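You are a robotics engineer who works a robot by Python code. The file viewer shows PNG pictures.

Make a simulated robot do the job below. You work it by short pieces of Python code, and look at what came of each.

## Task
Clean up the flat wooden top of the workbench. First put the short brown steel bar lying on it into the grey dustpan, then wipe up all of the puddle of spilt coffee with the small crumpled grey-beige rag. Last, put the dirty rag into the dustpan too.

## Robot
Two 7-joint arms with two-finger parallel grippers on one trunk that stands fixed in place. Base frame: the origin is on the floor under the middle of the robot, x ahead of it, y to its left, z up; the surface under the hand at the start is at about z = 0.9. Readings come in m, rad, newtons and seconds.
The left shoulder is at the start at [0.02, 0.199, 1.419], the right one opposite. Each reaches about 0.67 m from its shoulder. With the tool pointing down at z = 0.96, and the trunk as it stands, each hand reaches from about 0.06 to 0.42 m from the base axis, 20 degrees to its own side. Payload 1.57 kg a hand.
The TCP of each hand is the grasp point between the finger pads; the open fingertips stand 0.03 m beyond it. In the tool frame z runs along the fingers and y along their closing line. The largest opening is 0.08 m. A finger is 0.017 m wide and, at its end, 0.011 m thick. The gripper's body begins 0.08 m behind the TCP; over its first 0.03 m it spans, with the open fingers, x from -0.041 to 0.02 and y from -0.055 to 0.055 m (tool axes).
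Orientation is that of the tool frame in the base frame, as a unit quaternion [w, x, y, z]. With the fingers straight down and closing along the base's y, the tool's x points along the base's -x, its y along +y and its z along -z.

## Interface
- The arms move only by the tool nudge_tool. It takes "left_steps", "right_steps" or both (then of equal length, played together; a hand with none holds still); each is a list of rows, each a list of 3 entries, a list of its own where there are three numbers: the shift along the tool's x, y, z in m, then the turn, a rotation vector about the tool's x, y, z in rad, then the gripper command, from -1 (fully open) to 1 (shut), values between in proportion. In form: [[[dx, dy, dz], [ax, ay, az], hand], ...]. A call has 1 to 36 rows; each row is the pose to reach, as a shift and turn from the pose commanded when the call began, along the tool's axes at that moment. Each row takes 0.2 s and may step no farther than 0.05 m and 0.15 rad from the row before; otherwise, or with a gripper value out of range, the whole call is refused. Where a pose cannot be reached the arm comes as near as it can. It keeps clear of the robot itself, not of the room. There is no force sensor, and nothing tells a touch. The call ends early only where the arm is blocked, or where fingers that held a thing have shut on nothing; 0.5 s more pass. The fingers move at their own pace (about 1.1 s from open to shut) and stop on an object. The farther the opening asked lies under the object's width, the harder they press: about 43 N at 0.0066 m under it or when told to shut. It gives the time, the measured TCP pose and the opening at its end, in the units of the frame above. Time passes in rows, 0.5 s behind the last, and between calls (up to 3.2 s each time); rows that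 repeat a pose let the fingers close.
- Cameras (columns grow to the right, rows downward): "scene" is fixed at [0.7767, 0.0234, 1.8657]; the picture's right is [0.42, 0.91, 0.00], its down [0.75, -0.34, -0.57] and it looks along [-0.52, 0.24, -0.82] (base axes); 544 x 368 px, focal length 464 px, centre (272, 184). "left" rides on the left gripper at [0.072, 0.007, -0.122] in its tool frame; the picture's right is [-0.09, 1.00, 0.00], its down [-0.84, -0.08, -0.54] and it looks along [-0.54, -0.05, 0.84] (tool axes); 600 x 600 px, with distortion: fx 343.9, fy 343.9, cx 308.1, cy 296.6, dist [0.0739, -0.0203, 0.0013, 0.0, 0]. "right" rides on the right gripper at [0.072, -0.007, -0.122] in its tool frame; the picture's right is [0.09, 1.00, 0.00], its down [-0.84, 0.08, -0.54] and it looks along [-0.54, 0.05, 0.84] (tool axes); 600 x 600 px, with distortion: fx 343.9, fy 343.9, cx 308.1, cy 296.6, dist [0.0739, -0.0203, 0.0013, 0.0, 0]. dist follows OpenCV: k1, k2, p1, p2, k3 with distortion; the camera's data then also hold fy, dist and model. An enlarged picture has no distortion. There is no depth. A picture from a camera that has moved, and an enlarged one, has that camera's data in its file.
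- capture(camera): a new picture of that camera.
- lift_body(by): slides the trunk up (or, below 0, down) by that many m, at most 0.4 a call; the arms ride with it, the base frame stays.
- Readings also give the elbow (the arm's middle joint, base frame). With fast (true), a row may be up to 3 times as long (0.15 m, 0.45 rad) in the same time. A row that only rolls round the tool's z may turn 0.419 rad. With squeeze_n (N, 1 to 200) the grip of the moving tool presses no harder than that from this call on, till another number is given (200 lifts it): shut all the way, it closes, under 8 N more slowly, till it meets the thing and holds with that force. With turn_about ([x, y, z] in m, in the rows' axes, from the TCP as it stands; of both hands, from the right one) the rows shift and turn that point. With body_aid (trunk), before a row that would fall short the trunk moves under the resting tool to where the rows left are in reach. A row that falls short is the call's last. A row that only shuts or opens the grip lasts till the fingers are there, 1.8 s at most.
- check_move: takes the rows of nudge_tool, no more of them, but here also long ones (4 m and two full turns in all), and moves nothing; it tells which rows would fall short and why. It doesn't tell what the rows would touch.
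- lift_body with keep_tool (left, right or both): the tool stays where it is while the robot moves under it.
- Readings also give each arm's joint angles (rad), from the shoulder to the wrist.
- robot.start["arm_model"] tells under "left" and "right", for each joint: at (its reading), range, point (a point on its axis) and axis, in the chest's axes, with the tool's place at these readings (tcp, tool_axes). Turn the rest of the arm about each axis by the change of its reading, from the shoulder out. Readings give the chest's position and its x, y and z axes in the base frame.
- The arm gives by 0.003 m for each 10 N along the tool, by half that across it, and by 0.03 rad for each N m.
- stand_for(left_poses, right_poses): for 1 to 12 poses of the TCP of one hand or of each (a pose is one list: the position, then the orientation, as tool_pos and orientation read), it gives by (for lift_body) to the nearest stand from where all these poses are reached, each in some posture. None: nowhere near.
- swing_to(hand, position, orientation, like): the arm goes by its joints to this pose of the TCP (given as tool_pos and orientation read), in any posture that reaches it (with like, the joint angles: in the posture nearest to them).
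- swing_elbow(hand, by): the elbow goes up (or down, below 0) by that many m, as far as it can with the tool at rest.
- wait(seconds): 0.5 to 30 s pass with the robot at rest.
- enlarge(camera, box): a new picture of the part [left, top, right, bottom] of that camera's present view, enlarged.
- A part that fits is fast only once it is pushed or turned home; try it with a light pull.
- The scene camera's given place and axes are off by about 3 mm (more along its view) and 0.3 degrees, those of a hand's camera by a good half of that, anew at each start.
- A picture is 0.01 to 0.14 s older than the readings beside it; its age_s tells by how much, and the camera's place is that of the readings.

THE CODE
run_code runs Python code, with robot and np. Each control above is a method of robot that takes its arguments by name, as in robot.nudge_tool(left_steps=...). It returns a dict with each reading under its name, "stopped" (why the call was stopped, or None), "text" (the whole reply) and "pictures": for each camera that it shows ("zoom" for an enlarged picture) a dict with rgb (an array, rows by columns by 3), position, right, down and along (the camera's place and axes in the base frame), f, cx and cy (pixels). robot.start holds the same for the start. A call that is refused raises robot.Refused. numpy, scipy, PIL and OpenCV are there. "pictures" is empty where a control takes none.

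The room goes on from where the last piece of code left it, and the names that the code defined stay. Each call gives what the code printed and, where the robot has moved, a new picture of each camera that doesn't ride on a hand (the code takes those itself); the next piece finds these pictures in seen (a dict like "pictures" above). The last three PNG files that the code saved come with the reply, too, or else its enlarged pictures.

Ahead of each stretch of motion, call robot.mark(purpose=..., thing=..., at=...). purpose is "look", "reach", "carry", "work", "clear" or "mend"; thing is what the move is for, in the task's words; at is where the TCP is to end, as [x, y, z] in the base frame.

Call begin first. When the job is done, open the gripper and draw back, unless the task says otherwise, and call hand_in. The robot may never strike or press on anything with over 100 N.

Request:
begin()

```text
The code runs in /workdir/runs/start0.
time: 0.0
left_tool_pos: [0.2916, 0.3261, 1.2467]
left_orientation: [0.0, 0.001, 1.0, 0.0]
left_finger_gap: 0.08
left_joint angles: [0.812, 1.183, -0.475, 1.948, 1.447, -2.011, 0.586]
left_elbow: [0.1101, 0.4135, 1.3678]
right_tool_pos: [0.294, 0.0311, 1.2681]
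right_orientation: [0.0, -0.001, 1.0, 0.0]
right_finger_gap: 0.0801
right_joint angles: [1.459, 0.003, -1.206, 1.574, -1.688, 1.934, -1.613]
right_elbow: [0.2593, -0.1747, 1.4029]
trunk travel left (down, up): [-0.794, 0.446]
chest position: [-0.0007, -0.0002, 1.4203]
chest axes: [[1.0, 0.0, 0.0], [0.0, 1.0, 0.0], [0.0, 0.0, 1.0]]
at 0 s; pictures: scene
```

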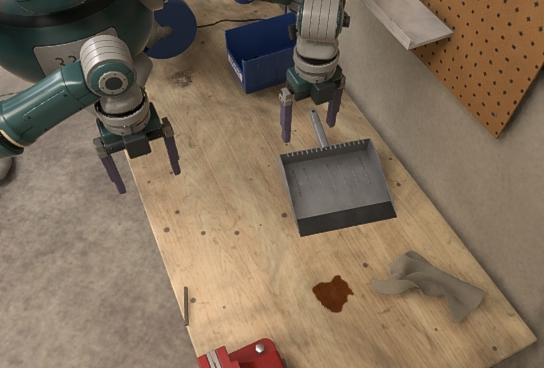

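```python
import json
from PIL import Image
s=robot.start
for k,v in s.items():
    if k not in('pictures',): print(k, v)
p=s['pictures']['scene']
print({k:v for k,v in p.items() if k!='rgb'})
Image.fromarray(p['rgb']).resize((1632,1104),Image.LANCZOS).save('scene.png')
for c in ('left','right'):
    r=robot.capture(camera=c)
    q=r['pictures'][c]
    print({k:v for k,v in q.items() if k!='rgb'})
    Image.fromarray(q['rgb']).save(c+'.png')
```

```text
stopped None
text time: 0.0
left_tool_pos: [0.2916, 0.3261, 1.2467]
left_orientation: [0.0, 0.001, 1.0, 0.0]
left_finger_gap: 0.08
left_joint angles: [0.812, 1.183, -0.475, 1.948, 1.447, -2.011, 0.586]
left_elbow: [0.1101, 0.4135, 1.3678]
right_tool_pos: [0.294, 0.0311, 1.2681]
right_orientation: [0.0, -0.001, 1.0, 0.0]
right_finger_gap: 0.0801
right_joint angles: [1.459, 0.003, -1.206, 1.574, -1.688, 1.934, -1.613]
right_elbow: [0.2593, -0.1747, 1.4029]
trunk travel left (down, up): [-0.794, 0.446]
chest position: [-0.0007, -0.0002, 1.4203]
chest axes: [[1.0, 0.0, 0.0], [0.0, 1.0, 0.0], [0.0, 0.0, 1.0]]
time 0.0
left_tool_pos [0.2916, 0.3261, 1.2467]
left_orientation [0.0, 0.001, 1.0, 0.0]
left_finger_gap 0.08
left_joint angles [0.812, 1.183, -0.475, 1.948, 1.447, -2.011, 0.586]
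left_elbow [0.1101, 0.4135, 1.3678]
right_tool_pos [0.294, 0.0311, 1.2681]
right_orientation [0.0, -0.001, 1.0, 0.0]
right_finger_gap 0.0801
right_joint angles [1.459, 0.003, -1.206, 1.574, -1.688, 1.934, -1.613]
right_elbow [0.2593, -0.1747, 1.4029]
trunk travel left (down, up) [-0.794, 0.446]
chest position [-0.0007, -0.0002, 1.4203]
chest axes [[1.0, 0.0, 0.0], [0.0, 1.0, 0.0], [0.0, 0.0, 1.0]]
arm_model {'left': {'at': [0.81245, 1.18368, -0.47473, 1.94726, 1.44775, -2.0101, 0.58643], 'range': [[-1.15192, 2.96706], [-0.40143, 2.56563], [-2.56563, 2.56563], [0.03491, 2.51327], [-2.86234, 2.86234], [-2.00713, 2.00713], [-3.00197, 3.00197]], 'point': [[0.02, 0.1378, 0.0], [0.02, 0.1989, 0.0], [0.0397, 0.2654, -0.0186], [0.1096, 0.4159, -0.0528], [0.1784, 0.4014, -0.0257], [0.2916, 0.3262, 0.0382], [0.2916, 0.3262, -0.0168]], 'axis': [[0.0, -1.0, 0.0], [0.6877, 0.0, 0.726], [-0.2741, -0.926, 0.2597], [0.2835, -0.3358, -0.8982], [-0.7538, 0.5009, -0.4252], [-0.5534, -0.8329, 0.0], [0.0, 0.0, 1.0]], 'slides': [False, False, False, False, False, False, False], 'tcp': [0.2916, 0.3262, -0.1718], 'tool_axes': [[-1.0, 0.0001, 0.0], [0.0001, 1.0, 0.0], [0.0, 0.0, -1.0]]}, 'right': {'at': [1.45979, 0.00367, -1.20585, 1.57411, -1.68808, 1.9333, -1.61303], 'range': [[-1.15192, 2.96706], [-0.40143, 2.56563], [-2.56563, 2.56563], [0.03491, 2.51327], [-2.86234, 2.86234], [-2.00713, 2.00713], [-3.00197, 3.00197]], 'point': [[0.02, -0.1378, 0.0], [0.02, -0.1989, 0.0], [0.0913, -0.1992, -0.008], [0.2589, -0.1753, -0.0172], [0.2877, -0.1093, 0.005], [0.2937, 0.0309, 0.0582], [0.2936, 0.0309, 0.0032]], 'axis': [[0.0, -1.0, 0.0], [-0.1108, 0.0, -0.9938], [0.9938, -0.0037, -0.1108], [0.1022, -0.3569, 0.9285], [0.0397, 0.9341, 0.3547], [-0.9991, 0.0424, 0.0002], [-0.0002, 0.0, -1.0]], 'slides':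 [False, False, False, False, False, False, False], 'tcp': [0.2936, 0.0309, -0.1518], 'tool_axes': [[-1.0, 0.0002, 0.0002], [0.0002, 1.0, 0.0], [-0.0002, 0.0, -1.0]]}}
{'position': array([0.7767, 0.0234, 1.8657]), 'right': array([0.4181, 0.9084, 0.    ]), 'down': array([ 0.7458, -0.3433, -0.5709]), 'along': array([-0.5186,  0.2387, -0.821 ]), 'f': 464.0, 'cx': 272.0, 'cy': 184.0, 'age_s': 0.073}
{'position': array([0.221 , 0.3326, 1.3686]), 'right': array([ 9.080e-02,  9.958e-01, -3.000e-04]), 'down': array([ 0.8373, -0.0763,  0.5414]), 'along': array([ 0.5391, -0.0494, -0.8408]), 'f': 343.9, 'cx': 308.1, 'cy': 296.6, 'fy': 343.9, 'dist': array([ 0.0739, -0.0203,  0.0013,  0.    ,  0.    ]), 'model': 'radial', 'age_s': 0.037}
{'position': array([0.2214, 0.025 , 1.3889]), 'right': array([-9.03e-02,  9.96e-01,  2.00e-04]), 'down': array([0.8372, 0.0757, 0.5417]), 'along': array([ 0.5395,  0.0491, -0.8406]), 'f': 343.9, 'cx': 308.1, 'cy': 296.6, 'fy': 343.9, 'dist': array([ 0.0739, -0.0203,  0.0013,  0.    ,  0.    ]), 'model': 'radial', 'age_s': 0.045}
at 0 s; pictures: scene.png, left.png, right.png
```

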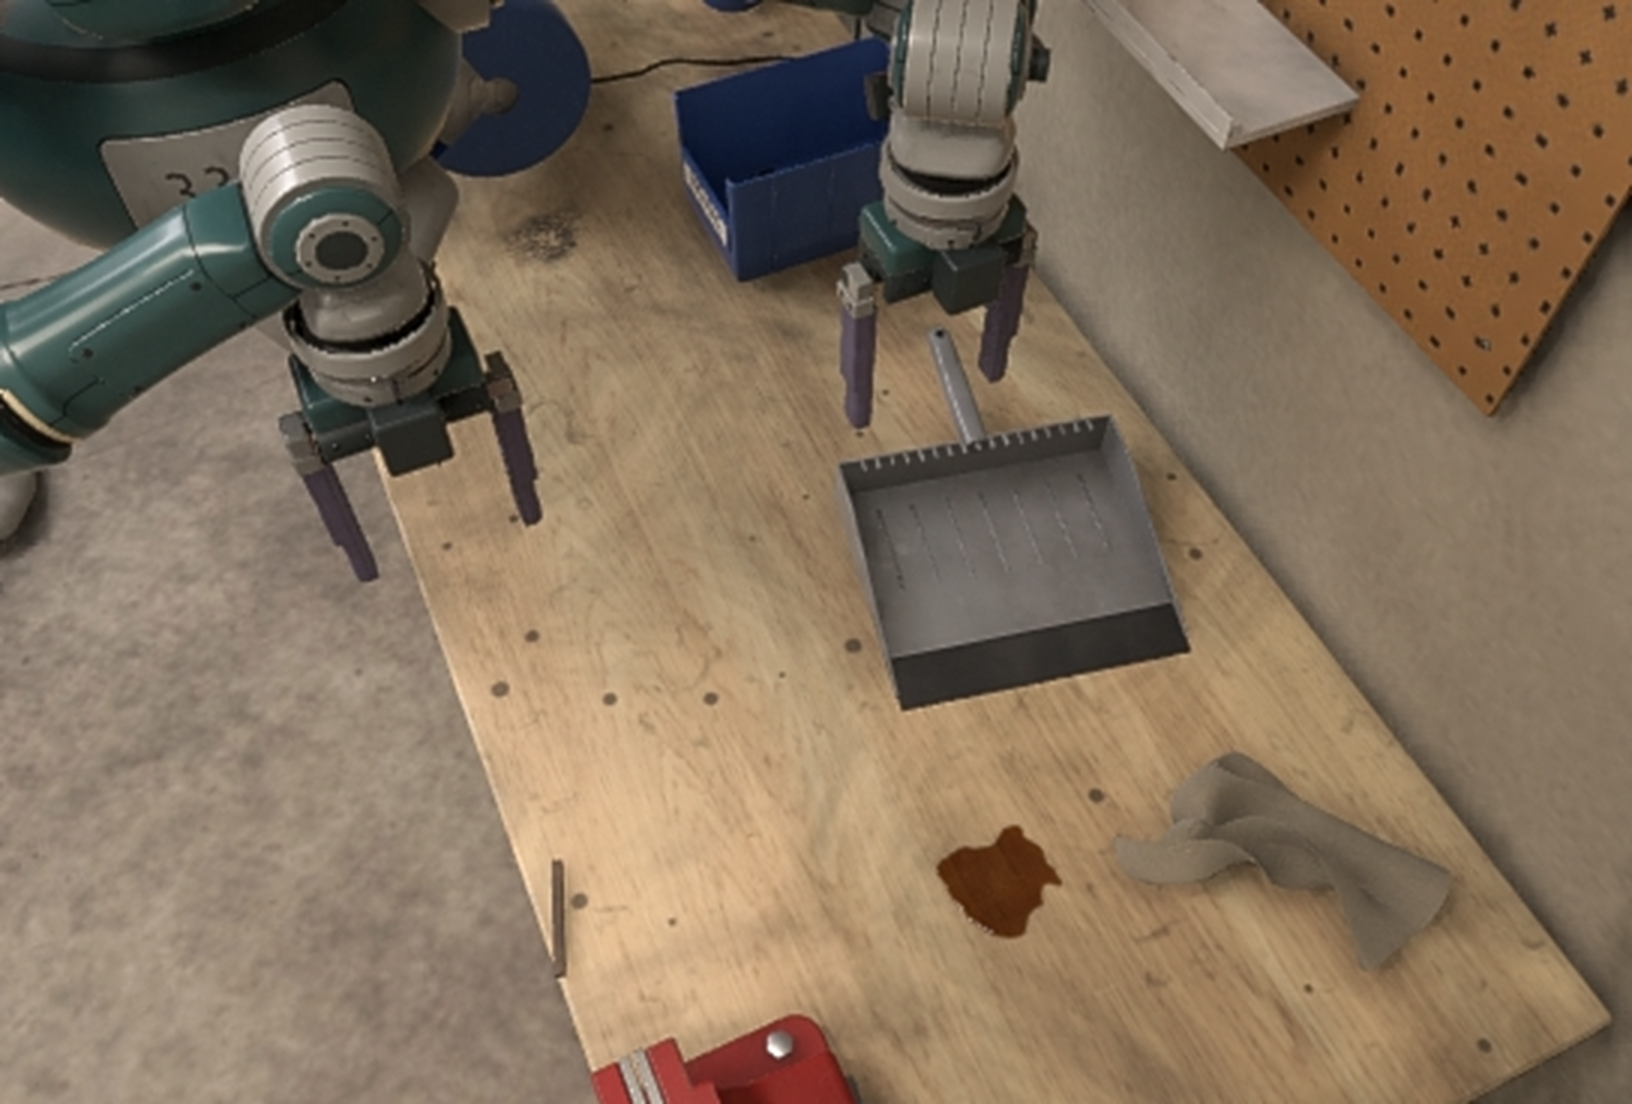

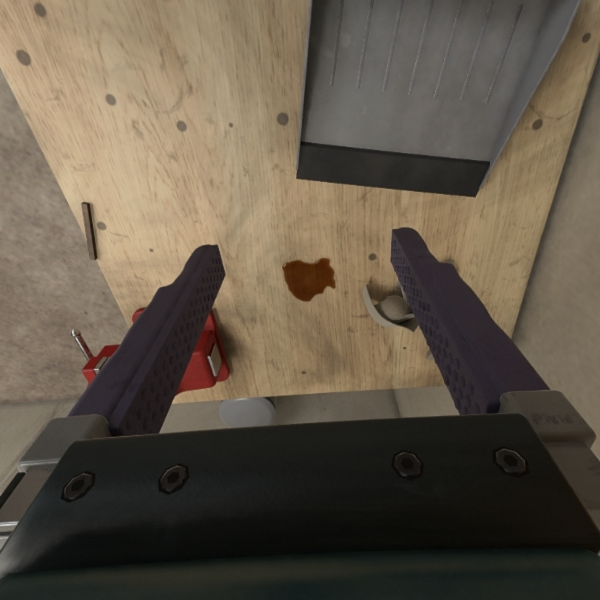

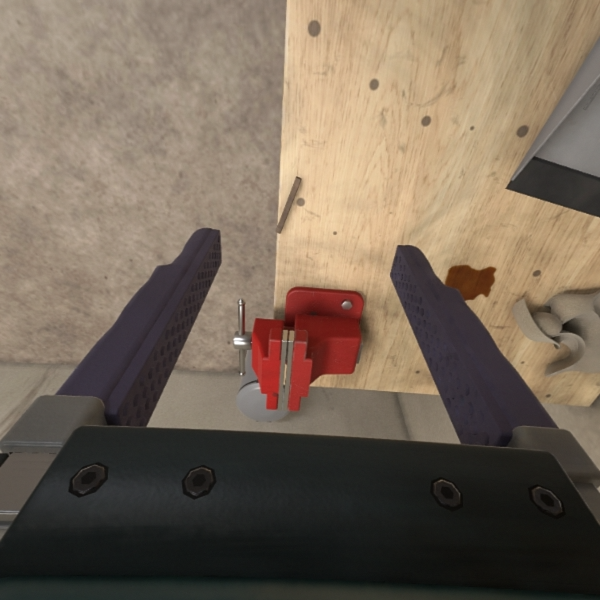

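```python
import cv2
from scipy.spatial.transform import Rotation as Rot
def ray(p,u,v):
    x=(u-p['cx'])/p['f']; y=(v-p['cy'])/p.get('fy',p['f'])
    if p.get('dist') is not None:
        K=np.array([[p['f'],0,p['cx']],[0,p.get('fy',p['f']),p['cy']],[0,0,1.]])
        x,y=cv2.undistortPoints(np.array([[[u,v]]],float),K,np.array(p['dist'],float))[0,0]
    d=np.array(p['along'])+x*np.array(p['right'])+y*np.array(p['down'])
    return np.array(p['position']),d/np.linalg.norm(d)
def onz(p,u,v,z):
    o,d=ray(p,u,v); return o+d*(z-o[2])/d[2]
def tri(*obs):
    A=np.zeros((3,3));b=np.zeros(3);R=[]
    for p,u,v in obs:
        o,d=ray(p,u,v);M=np.eye(3)-np.outer(d,d);A+=M;b+=M@o;R.append((o,M))
    X=np.linalg.solve(A,b)
    return X.round(4),[round(float(np.linalg.norm(M@(X-o))),4) for o,M in R]
def proj(p,X):
    d=np.array(X)-p['position']; z=d@p['along']; x=d@p['right']/z; y=d@p['down']/z
    if p.get('dist') is not None:
        k1,k2,p1,p2,k3=p['dist']; r2=x*x+y*y; f=1+k1*r2+k2*r2*r2+k3*r2**3
        x,y=x*f+2*p1*x*y+p2*(r2+2*x*x), y*f+p1*(r2+2*y*y)+2*p2*x*y
    return np.array([p['cx']+p['f']*x,p['cy']+p.get('fy',p['f'])*y])
S0=s['pictures']['scene']
L0=robot.capture(camera='left')['pictures']['left']
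R0=robot.capture(camera='right')['pictures']['right']
print('knots')
print(tri((S0,853/3-.33,646/3-.33),(L0,282.5,119),(R0,522,131)))
print(tri((S0,710/3-.33,698/3-.33),(L0,182,126),(R0,426,121)))
print(tri((S0,609/3-.33,699/3-.33),(L0,111,99),(R0,374,84)))
print(tri((S0,579/3-.33,901/3-.33),(L0,101.5,226),(R0,301,202)))
print(tri((S0,1096/3-.33,795/3-.33),(L0,372.5,257),(R0,537,273)))
def zoom(cam,box,name):
    r=robot.enlarge(camera=cam,box=box); z=r['pictures']['zoom']; Image.fromarray(z['rgb']).save(name); print(name,z['rgb'].shape,{k:v for k,v in z.items() if k!='rgb'}); return z
Z1=zoom('scene',[156,276,216,336],'z1.png')
Z2=zoom('right',[250,165,330,245],'z2.png')
Z3=zoom('left',[50,190,130,270],'z3.png')
```

```text
knots
(array([0.2642, 0.2953, 0.9034]), [0.0039, 0.0028, 0.0016])
(array([0.2613, 0.1737, 0.9031]), [0.0051, 0.0035, 0.0021])
(array([0.2287, 0.1015, 0.9018]), [0.0053, 0.0034, 0.0026])
(array([0.3753, 0.0261, 0.9019]), [0.0055, 0.0032, 0.0028])
(array([0.4571, 0.4051, 0.903 ]), [0.0037, 0.0024, 0.0015])
z1.png (368, 544, 3) {'position': array([0.7767, 0.0234, 1.8657]), 'right': array([0.4181, 0.9084, 0.    ]), 'down': array([ 0.7458, -0.3433, -0.5709]), 'along': array([-0.5186,  0.2387, -0.821 ]), 'f': 2845.7, 'cx': 799.5, 'cy': -564.3, 'age_s': 0.073}
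z2.png (600, 600, 3) {'position': array([0.2214, 0.025 , 1.3889]), 'right': array([-9.03e-02,  9.96e-01,  2.00e-04]), 'down': array([0.8372, 0.0757, 0.5417]), 'along': array([ 0.5395,  0.0491, -0.8406]), 'f': 2587.7, 'cx': 435.6, 'cy': 984.2, 'age_s': 0.045}
z3.png (600, 600, 3) {'position': array([0.221 , 0.3326, 1.3686]), 'right': array([ 9.080e-02,  9.958e-01, -3.000e-04]), 'down': array([ 0.8373, -0.0763,  0.5414]), 'along': array([ 0.5391, -0.0494, -0.8408]), 'f': 2629.5, 'cx': 1920.5, 'cy': 798.2, 'age_s': 0.037}
at 0 s; pictures: z1.png, z2.png, z3.png
```

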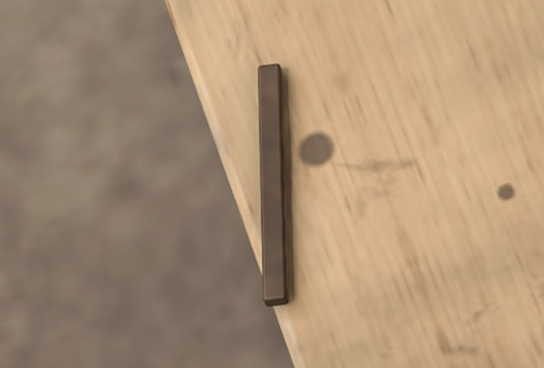

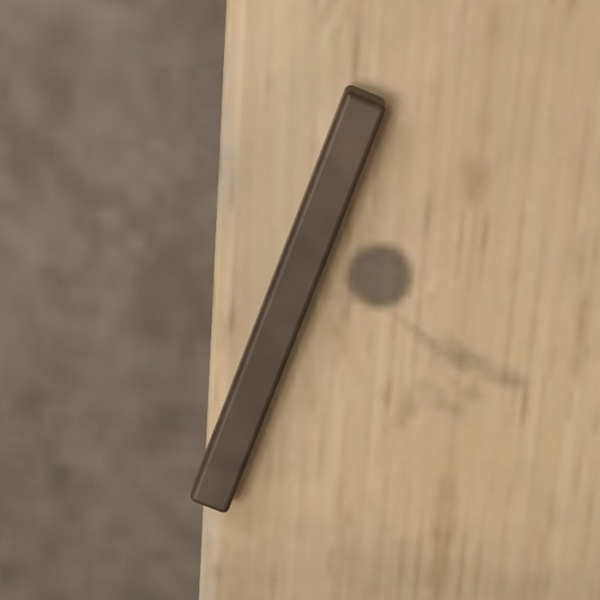

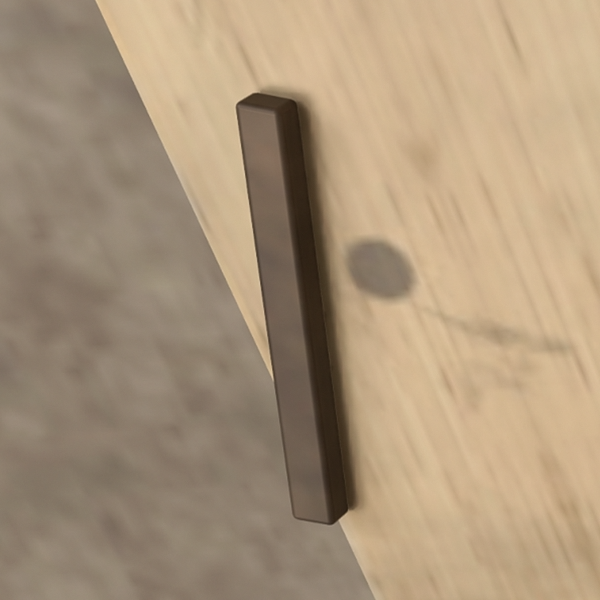

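```python
print('knot',tri((Z2,380,275),(Z3,380,269)),tri((Z1,316,149),(Z2,380,275),(Z3,380,269)))
print('near end top', tri((Z2,365,100),(Z3,257,108)), tri((Z1,269,66),(Z2,365,100),(Z3,257,108)))
print('far end top', tri((Z2,209,506),(Z3,313,520)), tri((Z1,273,298),(Z2,209,506),(Z3,313,520)))
print('near corner bottom +y', tri((Z2,386,98),(Z3,295,101)))
print('near corner top +y', tri((Z2,383,107),(Z3,276,111)))
print('near corner top -y', tri((Z2,346,93),(Z3,237,105)))
print('edge',onz(Z2,226,0,.9),onz(Z2,199,599,.9),onz(Z3,96,0,.9),onz(Z3,376,599,.9))
Z4=zoom('scene',[360,235,500,335],'z1.png')
Z5=zoom('right',[480,260,600,380],'z2.png')
Z6=zoom('left',[270,200,470,400],'z3.png')
```

```text
knot (array([0.3764, 0.0285, 0.9006]), [0.0009, 0.0009]) (array([0.3756, 0.0261, 0.9008]), [0.0047, 0.0024, 0.0028])
near end top (array([0.3428, 0.0232, 0.9072]), [0.0012, 0.0012]) (array([0.3421, 0.0208, 0.907 ]), [0.0045, 0.0024, 0.0027])
far end top (array([ 0.4235, -0.0017,  0.9066]), [0.0007, 0.0007]) (array([ 0.4223, -0.0041,  0.9074]), [0.0051, 0.0024, 0.003])
near corner bottom +y (array([0.3435, 0.027 , 0.9018]), [0.0012, 0.0012])
near corner top +y (array([0.3436, 0.0265, 0.9075]), [0.0011, 0.0011])
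near corner top -y (array([0.342 , 0.0196, 0.9069]), [0.0012, 0.0012])
edge [ 0.32808612 -0.00319772  0.9       ] [ 0.44595183 -0.00325144  0.9       ] [ 0.32448568 -0.00182076  0.9       ] [ 0.44547612 -0.00146874  0.9       ]
z1.png (368, 544, 3) {'position': array([0.7767, 0.0234, 1.8657]), 'right': array([0.4181, 0.9084, 0.    ]), 'down': array([ 0.7458, -0.3433, -0.5709]), 'along': array([-0.5186,  0.2387, -0.821 ]), 'f': 1707.4, 'cx': -309.4, 'cy': -187.7, 'age_s': 0.073}
z2.png (600, 600, 3) {'position': array([0.2214, 0.025 , 1.3889]), 'right': array([-9.03e-02,  9.96e-01,  2.00e-04]), 'down': array([0.8372, 0.0757, 0.5417]), 'along': array([ 0.5395,  0.0491, -0.8406]), 'f': 1754.1, 'cx': -845.0, 'cy': 183.9, 'age_s': 0.045}
z3.png (600, 600, 3) {'position': array([0.221 , 0.3326, 1.3686]), 'right': array([ 9.080e-02,  9.958e-01, -3.000e-04]), 'down': array([ 0.8373, -0.0763,  0.5414]), 'along': array([ 0.5391, -0.0494, -0.8408]), 'f': 1038.8, 'cx': 116.5, 'cy': 290.2, 'age_s': 0.037}
at 0 s; pictures: z1.png, z2.png, z3.png
```

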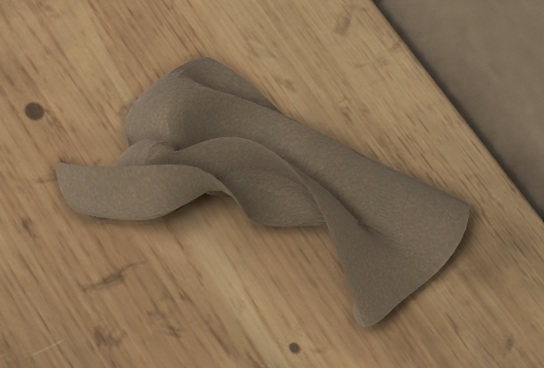

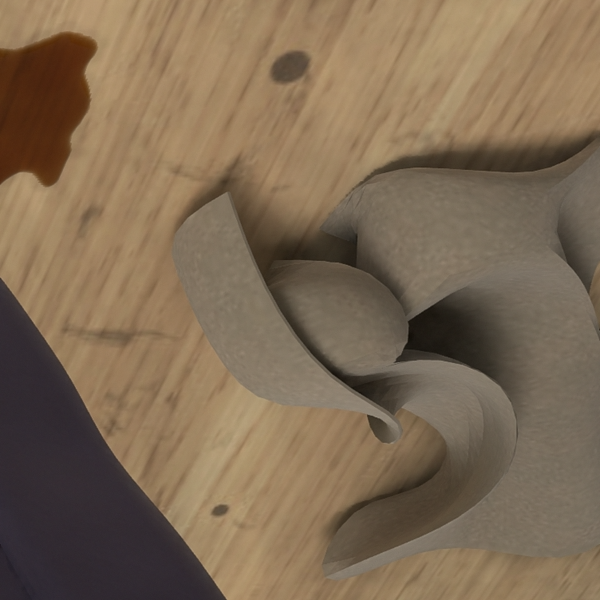

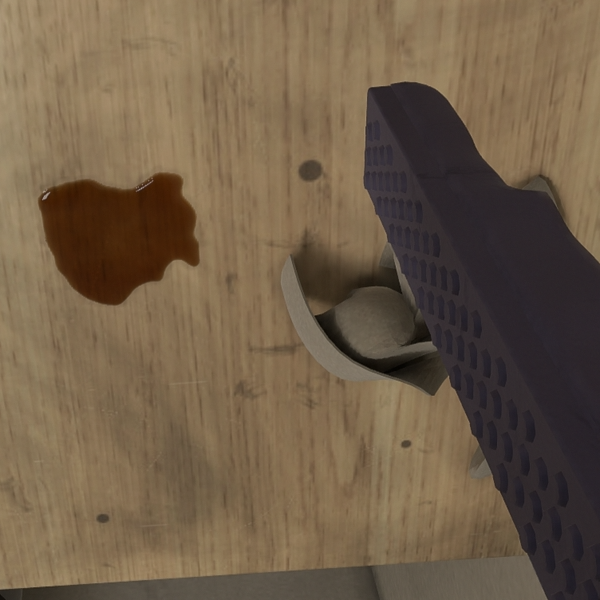

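```python
def ortho(p,x0,x1,y0,y1,z=0.9,res=0.001,grid=0.05):
    # image: right = +y, down = +x
    xs=np.arange(x0,x1,res);ys=np.arange(y0,y1,res)
    X,Y=np.meshgrid(xs,ys,indexing='ij')
    D=np.stack([X,Y,np.full_like(X,z)],-1)-p['position']
    zz=D@p['along'];x=D@p['right']/zz;y=D@p['down']/zz
    if p.get('dist') is not None:
        k1,k2,p1,p2,k3=p['dist']; r2=x*x+y*y; f=1+k1*r2+k2*r2*r2
        bad=r2>2.2
        x,y=x*f+2*p1*x*y+p2*(r2+2*x*x), y*f+p1*(r2+2*y*y)+2*p2*x*y
        x[bad]=1e3
    u=p['cx']+p['f']*x;v=p['cy']+p['f']*y
    im=cv2.remap(np.ascontiguousarray(p['rgb']),u.astype('f4'),v.astype('f4'),cv2.INTER_CUBIC)
    if grid:
        for gx in np.arange(np.ceil(x0/grid)*grid,x1,grid):
            r=int(round((gx-x0)/res)); cv2.line(im,(0,r),(im.shape[1],r),(0,255,255),1); cv2.putText(im,'%.2f'%gx,(2,r-2),0,0.4,(255,255,255),1)
        for gy in np.arange(np.ceil(y0/grid)*grid,y1,grid):
            c=int(round((gy-y0)/res)); cv2.line(im,(c,0),(c,im.shape[0]),(0,255,255),1); cv2.putText(im,'%.2f'%gy,(c+2,12),0,0.4,(255,255,255),1)
    return im
Image.fromarray(ortho(S0,-0.05,0.8,-0.1,0.75)).save('o1.png')
Image.fromarray(ortho(L0,-0.05,0.8,-0.1,0.75)).save('o2.png')
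Image.fromarray(ortho(R0,-0.05,0.8,-0.1,0.75)).save('o3.png')
```

```text
at 0 s; pictures: o1.png, o2.png, o3.png
```

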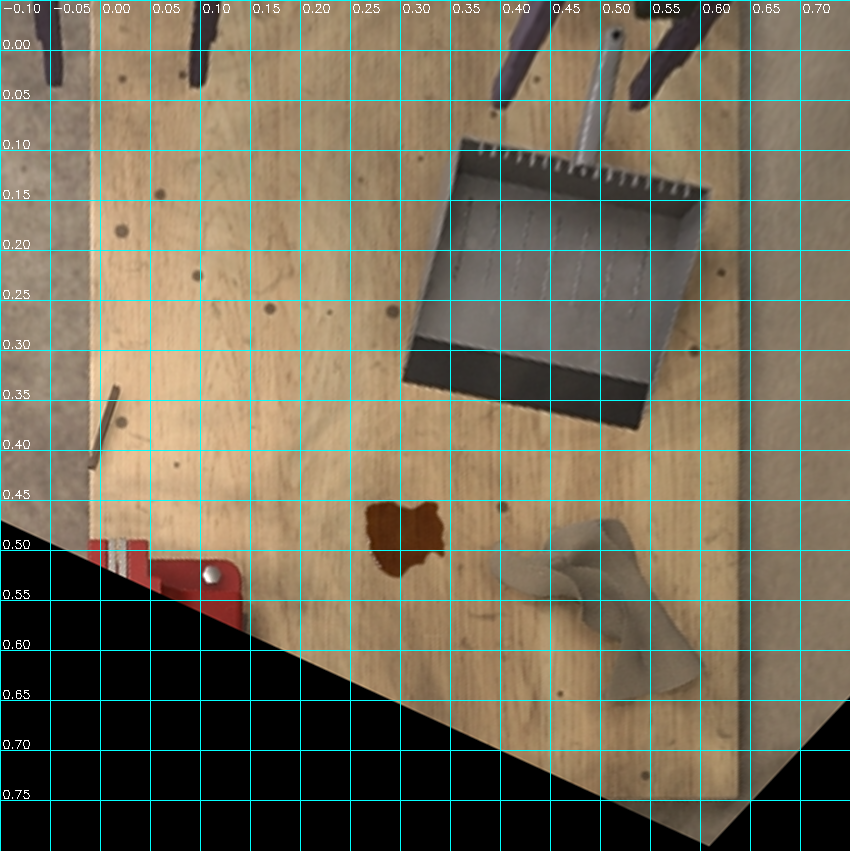

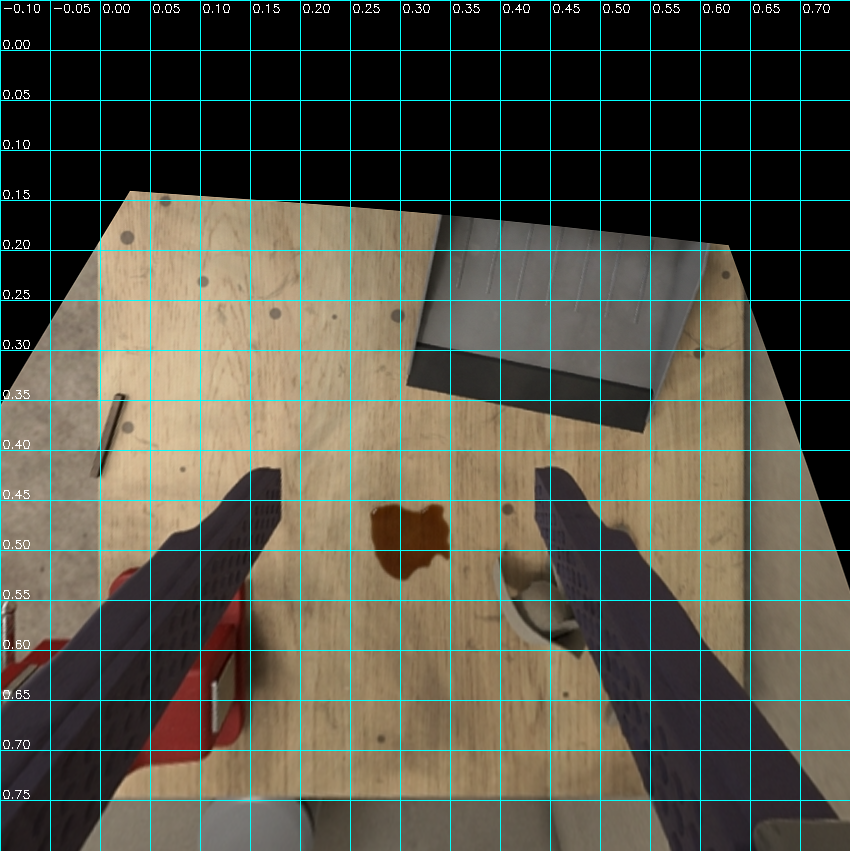

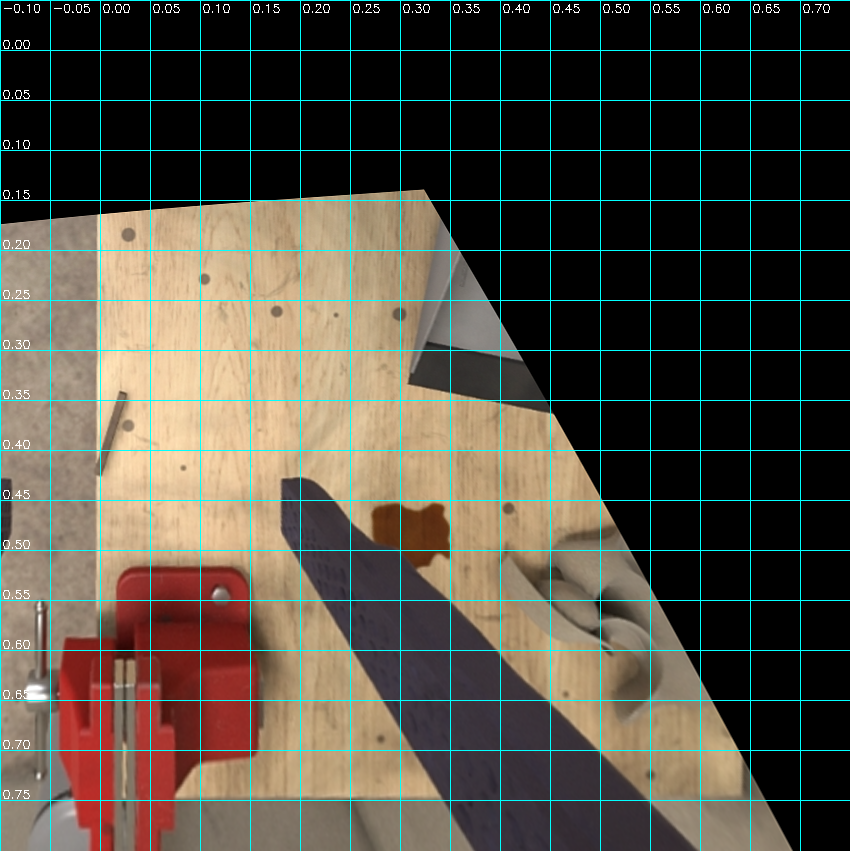

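```python
Z7=zoom('scene',[0,0,220,150],'z1.png')
Z8=zoom('scene',[324,0,544,150],'z2.png')
Image.open('z1.png').resize((1088,736),Image.LANCZOS).save('z1.png')
Image.open('z2.png').resize((1088,736),Image.LANCZOS).save('z2.png')
def ony(p,u,v,y):
    o,d=ray(p,u,v); return o+d*(y-o[1])/d[1]
for y in (0.64,0.66): print('peg corner',ony(S0,497,138,y),'shelf wall corner',ony(S0,453,33,y))
def Rtool(yaw,tilt=0,az=None):
    # yaw about base z of the straight-down frame; tilt leans fingers toward azimuth az
    R=Rot.from_euler('z',yaw,degrees=True)*Rot.from_matrix(np.diag([-1.,1,-1]))
    if az is None: az=yaw
    a=np.radians(az); ax=np.array([np.sin(a),-np.cos(a),0])
    return Rot.from_rotvec(ax*np.radians(tilt))*R
def q(R):
    x,y,z,w=R.as_quat(); return [float(w),float(x),float(y),float(z)]
def Rq(qq): return Rot.from_quat([qq[1],qq[2],qq[3],qq[0]])
def pose(p,R): return [float(a) for a in p]+q(R)
print(Rtool(0,30).as_matrix())
for name,P in dict(bar=[pose([.383,.011,.932],Rtool(-17))],pan=[pose([.24,.45,.94],Rtool(10))],rag=[pose([.53,.48,.925],Rtool(28,40))],rag30=[pose([.53,.48,.925],Rtool(28,30))],rag50=[pose([.53,.48,.925],Rtool(28,50))],pud=[pose([.53,.31,.94],Rtool(15,30))]).items():
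    print(name,robot.stand_for(left_poses=P)['text'])
```

```text
z1.png (368, 544, 3) {'position': array([0.7767, 0.0234, 1.8657]), 'right': array([0.4181, 0.9084, 0.    ]), 'down': array([ 0.7458, -0.3433, -0.5709]), 'along': array([-0.5186,  0.2387, -0.821 ]), 'f': 1138.3, 'cx': 667.3, 'cy': 451.4, 'age_s': 0.073}
z2.png (368, 544, 3) {'position': array([0.7767, 0.0234, 1.8657]), 'right': array([0.4181, 0.9084, 0.    ]), 'down': array([ 0.7458, -0.3433, -0.5709]), 'along': array([-0.5186,  0.2387, -0.821 ]), 'f': 1138.3, 'cx': -123.3, 'cy': 451.4, 'age_s': 0.073}
peg corner [0.43971551 0.64       1.20486052] shelf wall corner [0.25333116 0.64       1.30996025]
peg corner [0.42878511 0.66       1.18342557] shelf wall corner [0.2363552  0.66       1.29193431]
[[-0.8660254  0.         0.5      ]
 [ 0.         1.         0.       ]
 [-0.5        0.        -0.8660254]]
bar by: -0.3
pan by: -0.2
rag by: None
rag30 by: None
rag50 by: -0.3
pud by: -0.3
at 0 s; pictures: scene, z1.png, z2.png
```

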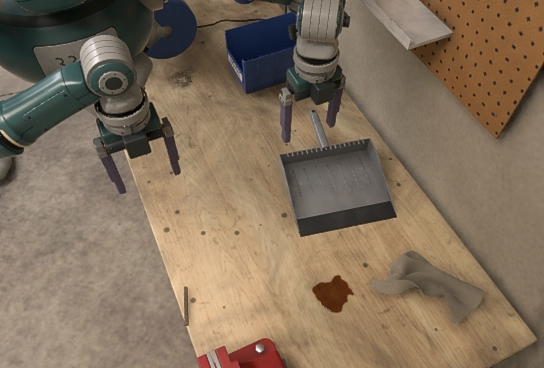

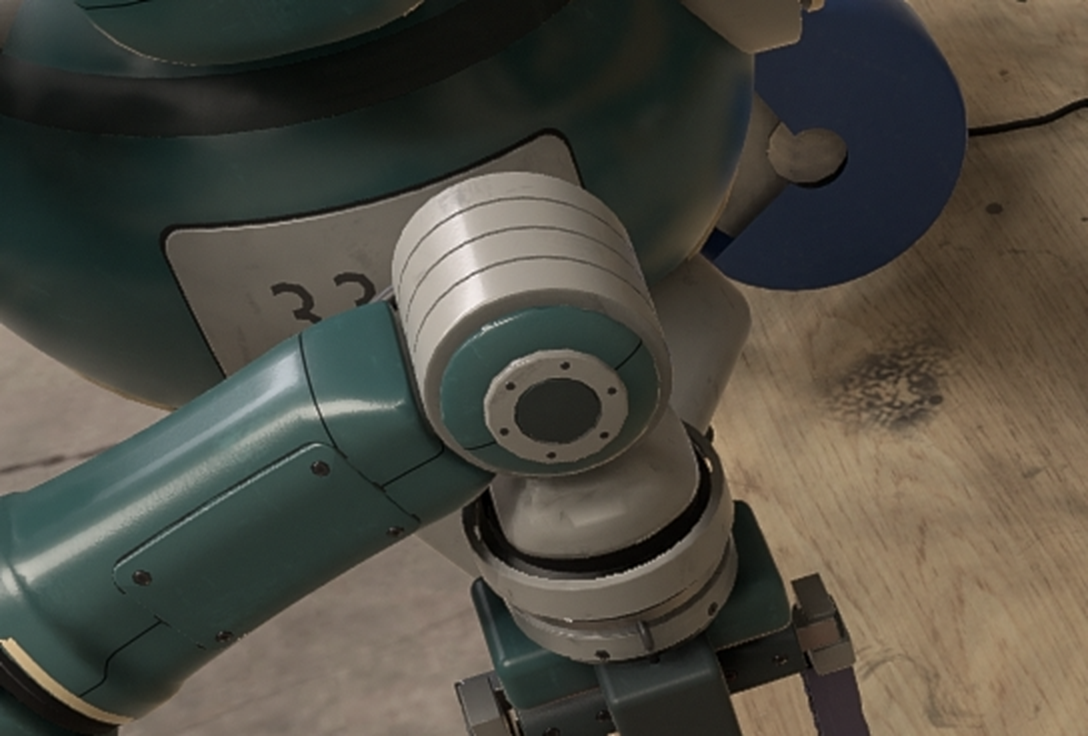

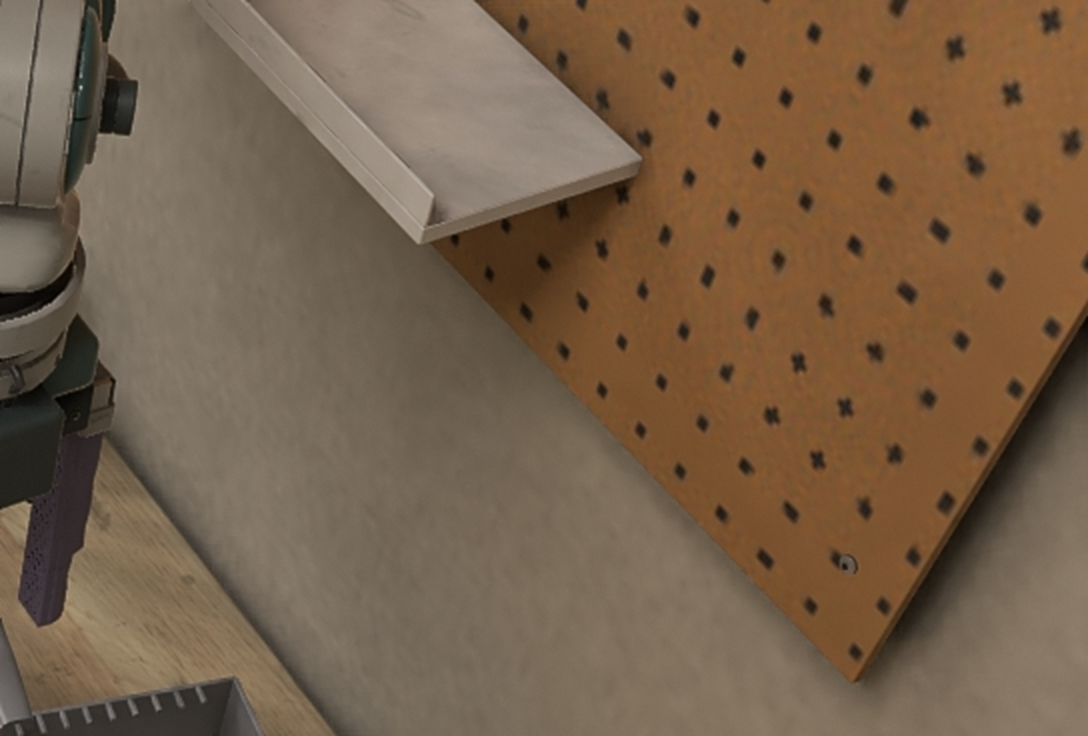

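```python
from scipy.spatial.transform import Slerp
CMD={'left':[np.array([0.2916,0.3262,1.2475]),Rtool(0),-1.],'right':[np.array([0.2938,0.031,1.268]),Rtool(0),-1.]}
def rows_of(hand,poses,base=None):
    p0,R0_,_=base or CMD[hand]
    return [[[float(a) for a in R0_.inv().apply(np.array(p)-p0)],[float(a) for a in (R0_.inv()*R).as_rotvec()],float(g)] for p,R,g in poses]
def line(a,b,step=0.04,rstep=0.12,n=None,ease=False):
    pa,Ra,ga=a;pb,Rb,gb=b
    pa=np.array(pa,float);pb=np.array(pb,float)
    k=max(np.linalg.norm(pb-pa)/step,(Ra.inv()*Rb).magnitude()/rstep)
    if n is None: n=max(1,int(np.ceil(k*(1.5 if ease else 1))))
    sl=Slerp([0,1],Rot.concatenate([Ra,Rb]))
    out=[]
    for i in range(1,n+1):
        t=i/n
        if ease: t=t*t*(3-2*t)
        out.append([pa+(pb-pa)*t,sl(t),ga+(gb-ga)*t])
    return out
LAST=s
def show(r,hand='left'):
    print('t',r['time'],'stopped',r['stopped'],'| pos',r[hand+'_tool_pos'],'q',r[hand+'_orientation'],'gap',r[hand+'_finger_gap'],'\n joints',r[hand+'_joint angles'],'elbow',r[hand+'_elbow'],'chest',r['chest position'])
def go(hand,poses,**kw):
    global LAST
    r=robot.nudge_tool(**{hand+'_steps':rows_of(hand,poses)},**kw)
    LAST=r
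    CMD[hand]=[np.array(poses[-1][0],float),poses[-1][1],poses[-1][2]]
    show(r,hand)
    e=np.array(r[hand+'_tool_pos'])-CMD[hand][0]
    print(' err',e.round(4),'rot',(Rq(r[hand+'_orientation'])*CMD[hand][1].inv()).as_rotvec().round(3))
    if r['stopped']: print(r['text'])
    return r
def chk(hand,poses):
    r=robot.check_move(**{hand+'_steps':rows_of(hand,poses)}); print(r['text']); return r
path=line(CMD['right'],[[0.28,-0.21,1.25],Rtool(0),-1],step=0.045,ease=True)
c=chk('right',path)
print(c)
```

```text
right hand would fall short: row 8, 9 (row 8: the arm would meet the robot's body; short by 0.024 m and 0.0 rad; the last pose is in reach with the trunk moved by 0.05 m; with body_aid the robot looks for a place from which the rows are in reach)
{'stopped': None, 'text': "right hand would fall short: row 8, 9 (row 8: the arm would meet the robot's body; short by 0.024 m and 0.0 rad; the last pose is in reach with the trunk moved by 0.05 m; with body_aid the robot looks for a place from which the rows are in reach)", 'right hand would fall short': "row 8, 9 (row 8: the arm would meet the robot's body; short by 0.024 m and 0.0 rad; the last pose is in reach with the trunk moved by 0.05 m; with body_aid the robot looks for a place from which the rows are in reach)", 'pictures': {}}
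at 0 s; pictures: scene
```

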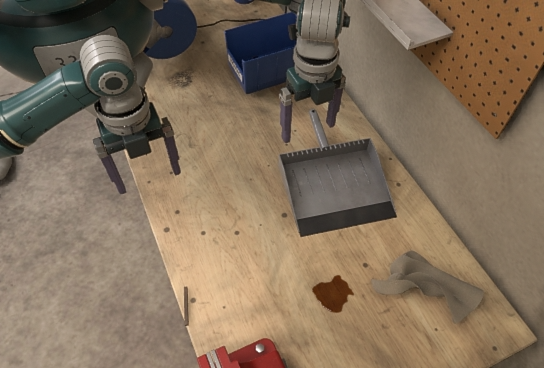

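```python
for tgt in ([0.34,-0.24,1.25],[0.32,-0.28,1.25],[0.33,-0.22,1.22],[0.36,-0.22,1.268]):
    path=line(CMD['right'],[tgt,Rtool(0),-1],step=0.045,ease=True)
    print(tgt);c=chk('right',path)
```

```text
[0.34, -0.24, 1.25]
every row is in reach
[0.32, -0.28, 1.25]
every row is in reach
[0.33, -0.22, 1.22]
every row is in reach
[0.36, -0.22, 1.268]
every row is in reach
at 0 s; pictures: scene
```

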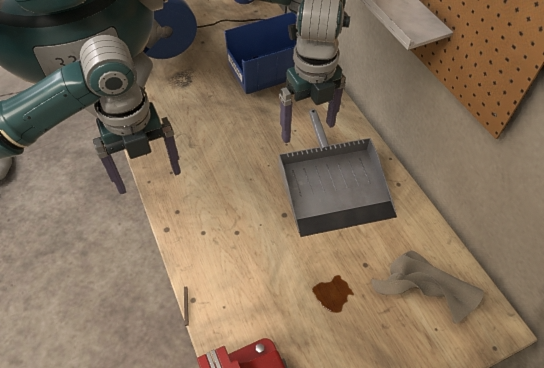

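```python
tgt=[0.37,-0.21,1.28]
path=line(CMD['right'],[tgt,Rtool(70,32),-1],step=0.045,rstep=0.14,ease=True)
c=chk('right',path)
if 'every row' in c['text']:
    robot.mark(purpose='clear',thing='right hand, out of the way to the steel bar',at=tgt)
    go('right',path)
    R1=robot.capture(camera='right')['pictures']['right'];Image.fromarray(R1['rgb']).save('right.png')
    Z7=zoom('scene',[0,0,272,184],'z1.png');Image.open('z1.png').resize((1088,736),Image.LANCZOS).save('z1.png')
```

```text
right hand would fall short: row 11, 12, 13, 14, 15 (row 11: joint 7 at its end (1 is at the shoulder); short by 0.023 m and 0.122 rad; another posture of the arm reaches the last pose; with body_aid the robot looks for a place from which the rows are in reach)
at 0 s; pictures: scene
```

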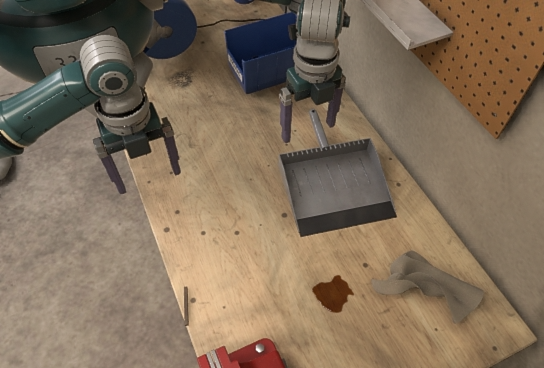

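```python
ok=None
for tgt,R in (([0.38,-0.21,1.28],Rtool(45,32,65)),([0.38,-0.21,1.28],Rtool(35,32,65)),([0.38,-0.21,1.28],Rtool(25,35,70)),([0.38,-0.21,1.28],Rtool(10,35,75))):
    path=line(CMD['right'],[tgt,R,-1],step=0.045,rstep=0.14,ease=True)
    c=chk('right',path)
    if 'every row' in c['text']: ok=path;break
if ok:
    robot.mark(purpose='clear',thing='right hand, out of the way to the steel bar',at=tgt)
    go('right',path)
    R1=robot.capture(camera='right')['pictures']['right'];Image.fromarray(R1['rgb']).save('right.png')
    Z7=zoom('scene',[0,0,272,184],'z1.png');Image.open('z1.png').resize((1088,736),Image.LANCZOS).save('z1.png')
```

```text
right hand would fall short: row 9, 10, 11 (row 9: joint 7 at its end (1 is at the shoulder); short by 0.012 m and 0.052 rad; another posture of the arm reaches the last pose; with body_aid the robot looks for a place from which the rows are in reach)
right hand would fall short: row 8, 9 (row 8: joint 7 at its end (1 is at the shoulder); short by 0.007 m and 0.017 rad; another posture of the arm reaches the last pose; with body_aid the robot looks for a place from which the rows are in reach)
every row is in reach
t 2.4 stopped None | pos [0.3806, -0.2097, 1.2801] q [0.162, -0.209, 0.93, 0.255] gap 0.0801 
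 joints [1.014, 1.019, -0.656, 1.688, -1.426, 1.539, -3.016] elbow [0.1483, -0.3928, 1.3628] chest [-0.0007, -0.0002, 1.4207]
 err [0.0006 0.0003 0.0001] rot [ 0.002 -0.002  0.005]
z1.png (368, 544, 3) {'position': array([0.7767, 0.0234, 1.8657]), 'right': array([0.4181, 0.9084, 0.    ]), 'down': array([ 0.7458, -0.3433, -0.5709]), 'along': array([-0.5186,  0.2387, -0.821 ]), 'f': 927.9, 'cx': 544.0, 'cy': 368.0, 'age_s': 0.092}
at 2 s; pictures: scene, right.png, z1.png
```

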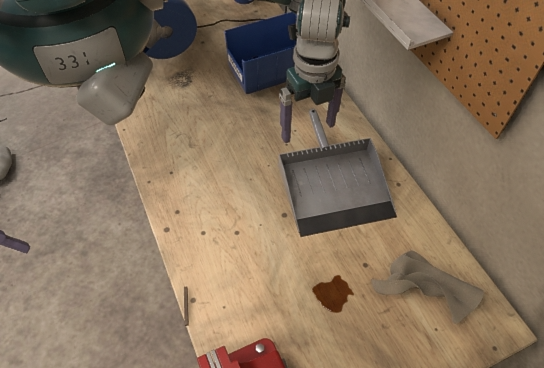

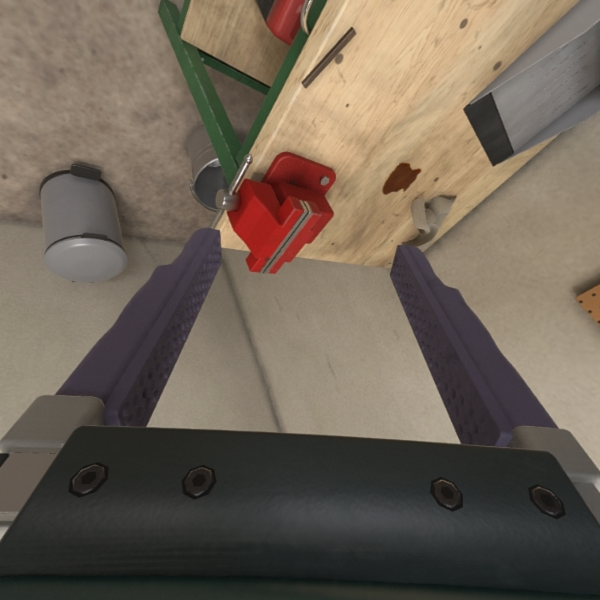

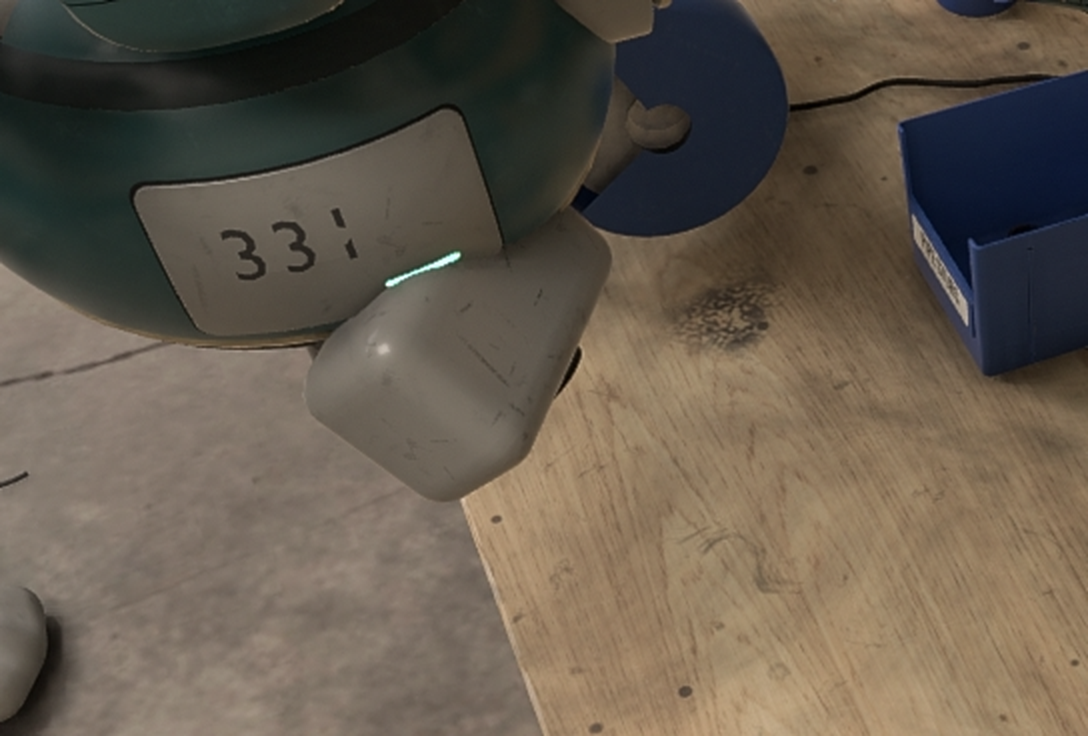

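```python
Z7=zoom('scene',[60,40,180,130],'z1.png');Image.open('z1.png').resize((1088,736),Image.LANCZOS).save('z1.png')
Z8=zoom('scene',[120,0,230,75],'z2.png');Image.open('z2.png').resize((1088,736),Image.LANCZOS).save('z2.png')
Z9=zoom('scene',[200,0,380,120],'z3.png');Image.open('z3.png').resize((1088,736),Image.LANCZOS).save('z3.png')
```

```text
z1.png (368, 544, 3) {'position': array([0.7767, 0.0234, 1.8657]), 'right': array([0.4181, 0.9084, 0.    ]), 'down': array([ 0.7458, -0.3433, -0.5709]), 'along': array([-0.5186,  0.2387, -0.821 ]), 'f': 1897.1, 'cx': 893.5, 'cy': 588.8, 'age_s': 0.092}
z2.png (368, 544, 3) {'position': array([0.7767, 0.0234, 1.8657]), 'right': array([0.4181, 0.9084, 0.    ]), 'down': array([ 0.7458, -0.3433, -0.5709]), 'along': array([-0.5186,  0.2387, -0.821 ]), 'f': 2276.5, 'cx': 747.9, 'cy': 902.8, 'age_s': 0.092}
z3.png (368, 544, 3) {'position': array([0.7767, 0.0234, 1.8657]), 'right': array([0.4181, 0.9084, 0.    ]), 'down': array([ 0.7458, -0.3433, -0.5709]), 'along': array([-0.5186,  0.2387, -0.821 ]), 'f': 1402.2, 'cx': 217.6, 'cy': 556.1, 'age_s': 0.092}
at 2 s; pictures: z1.png, z2.png, z3.png
```

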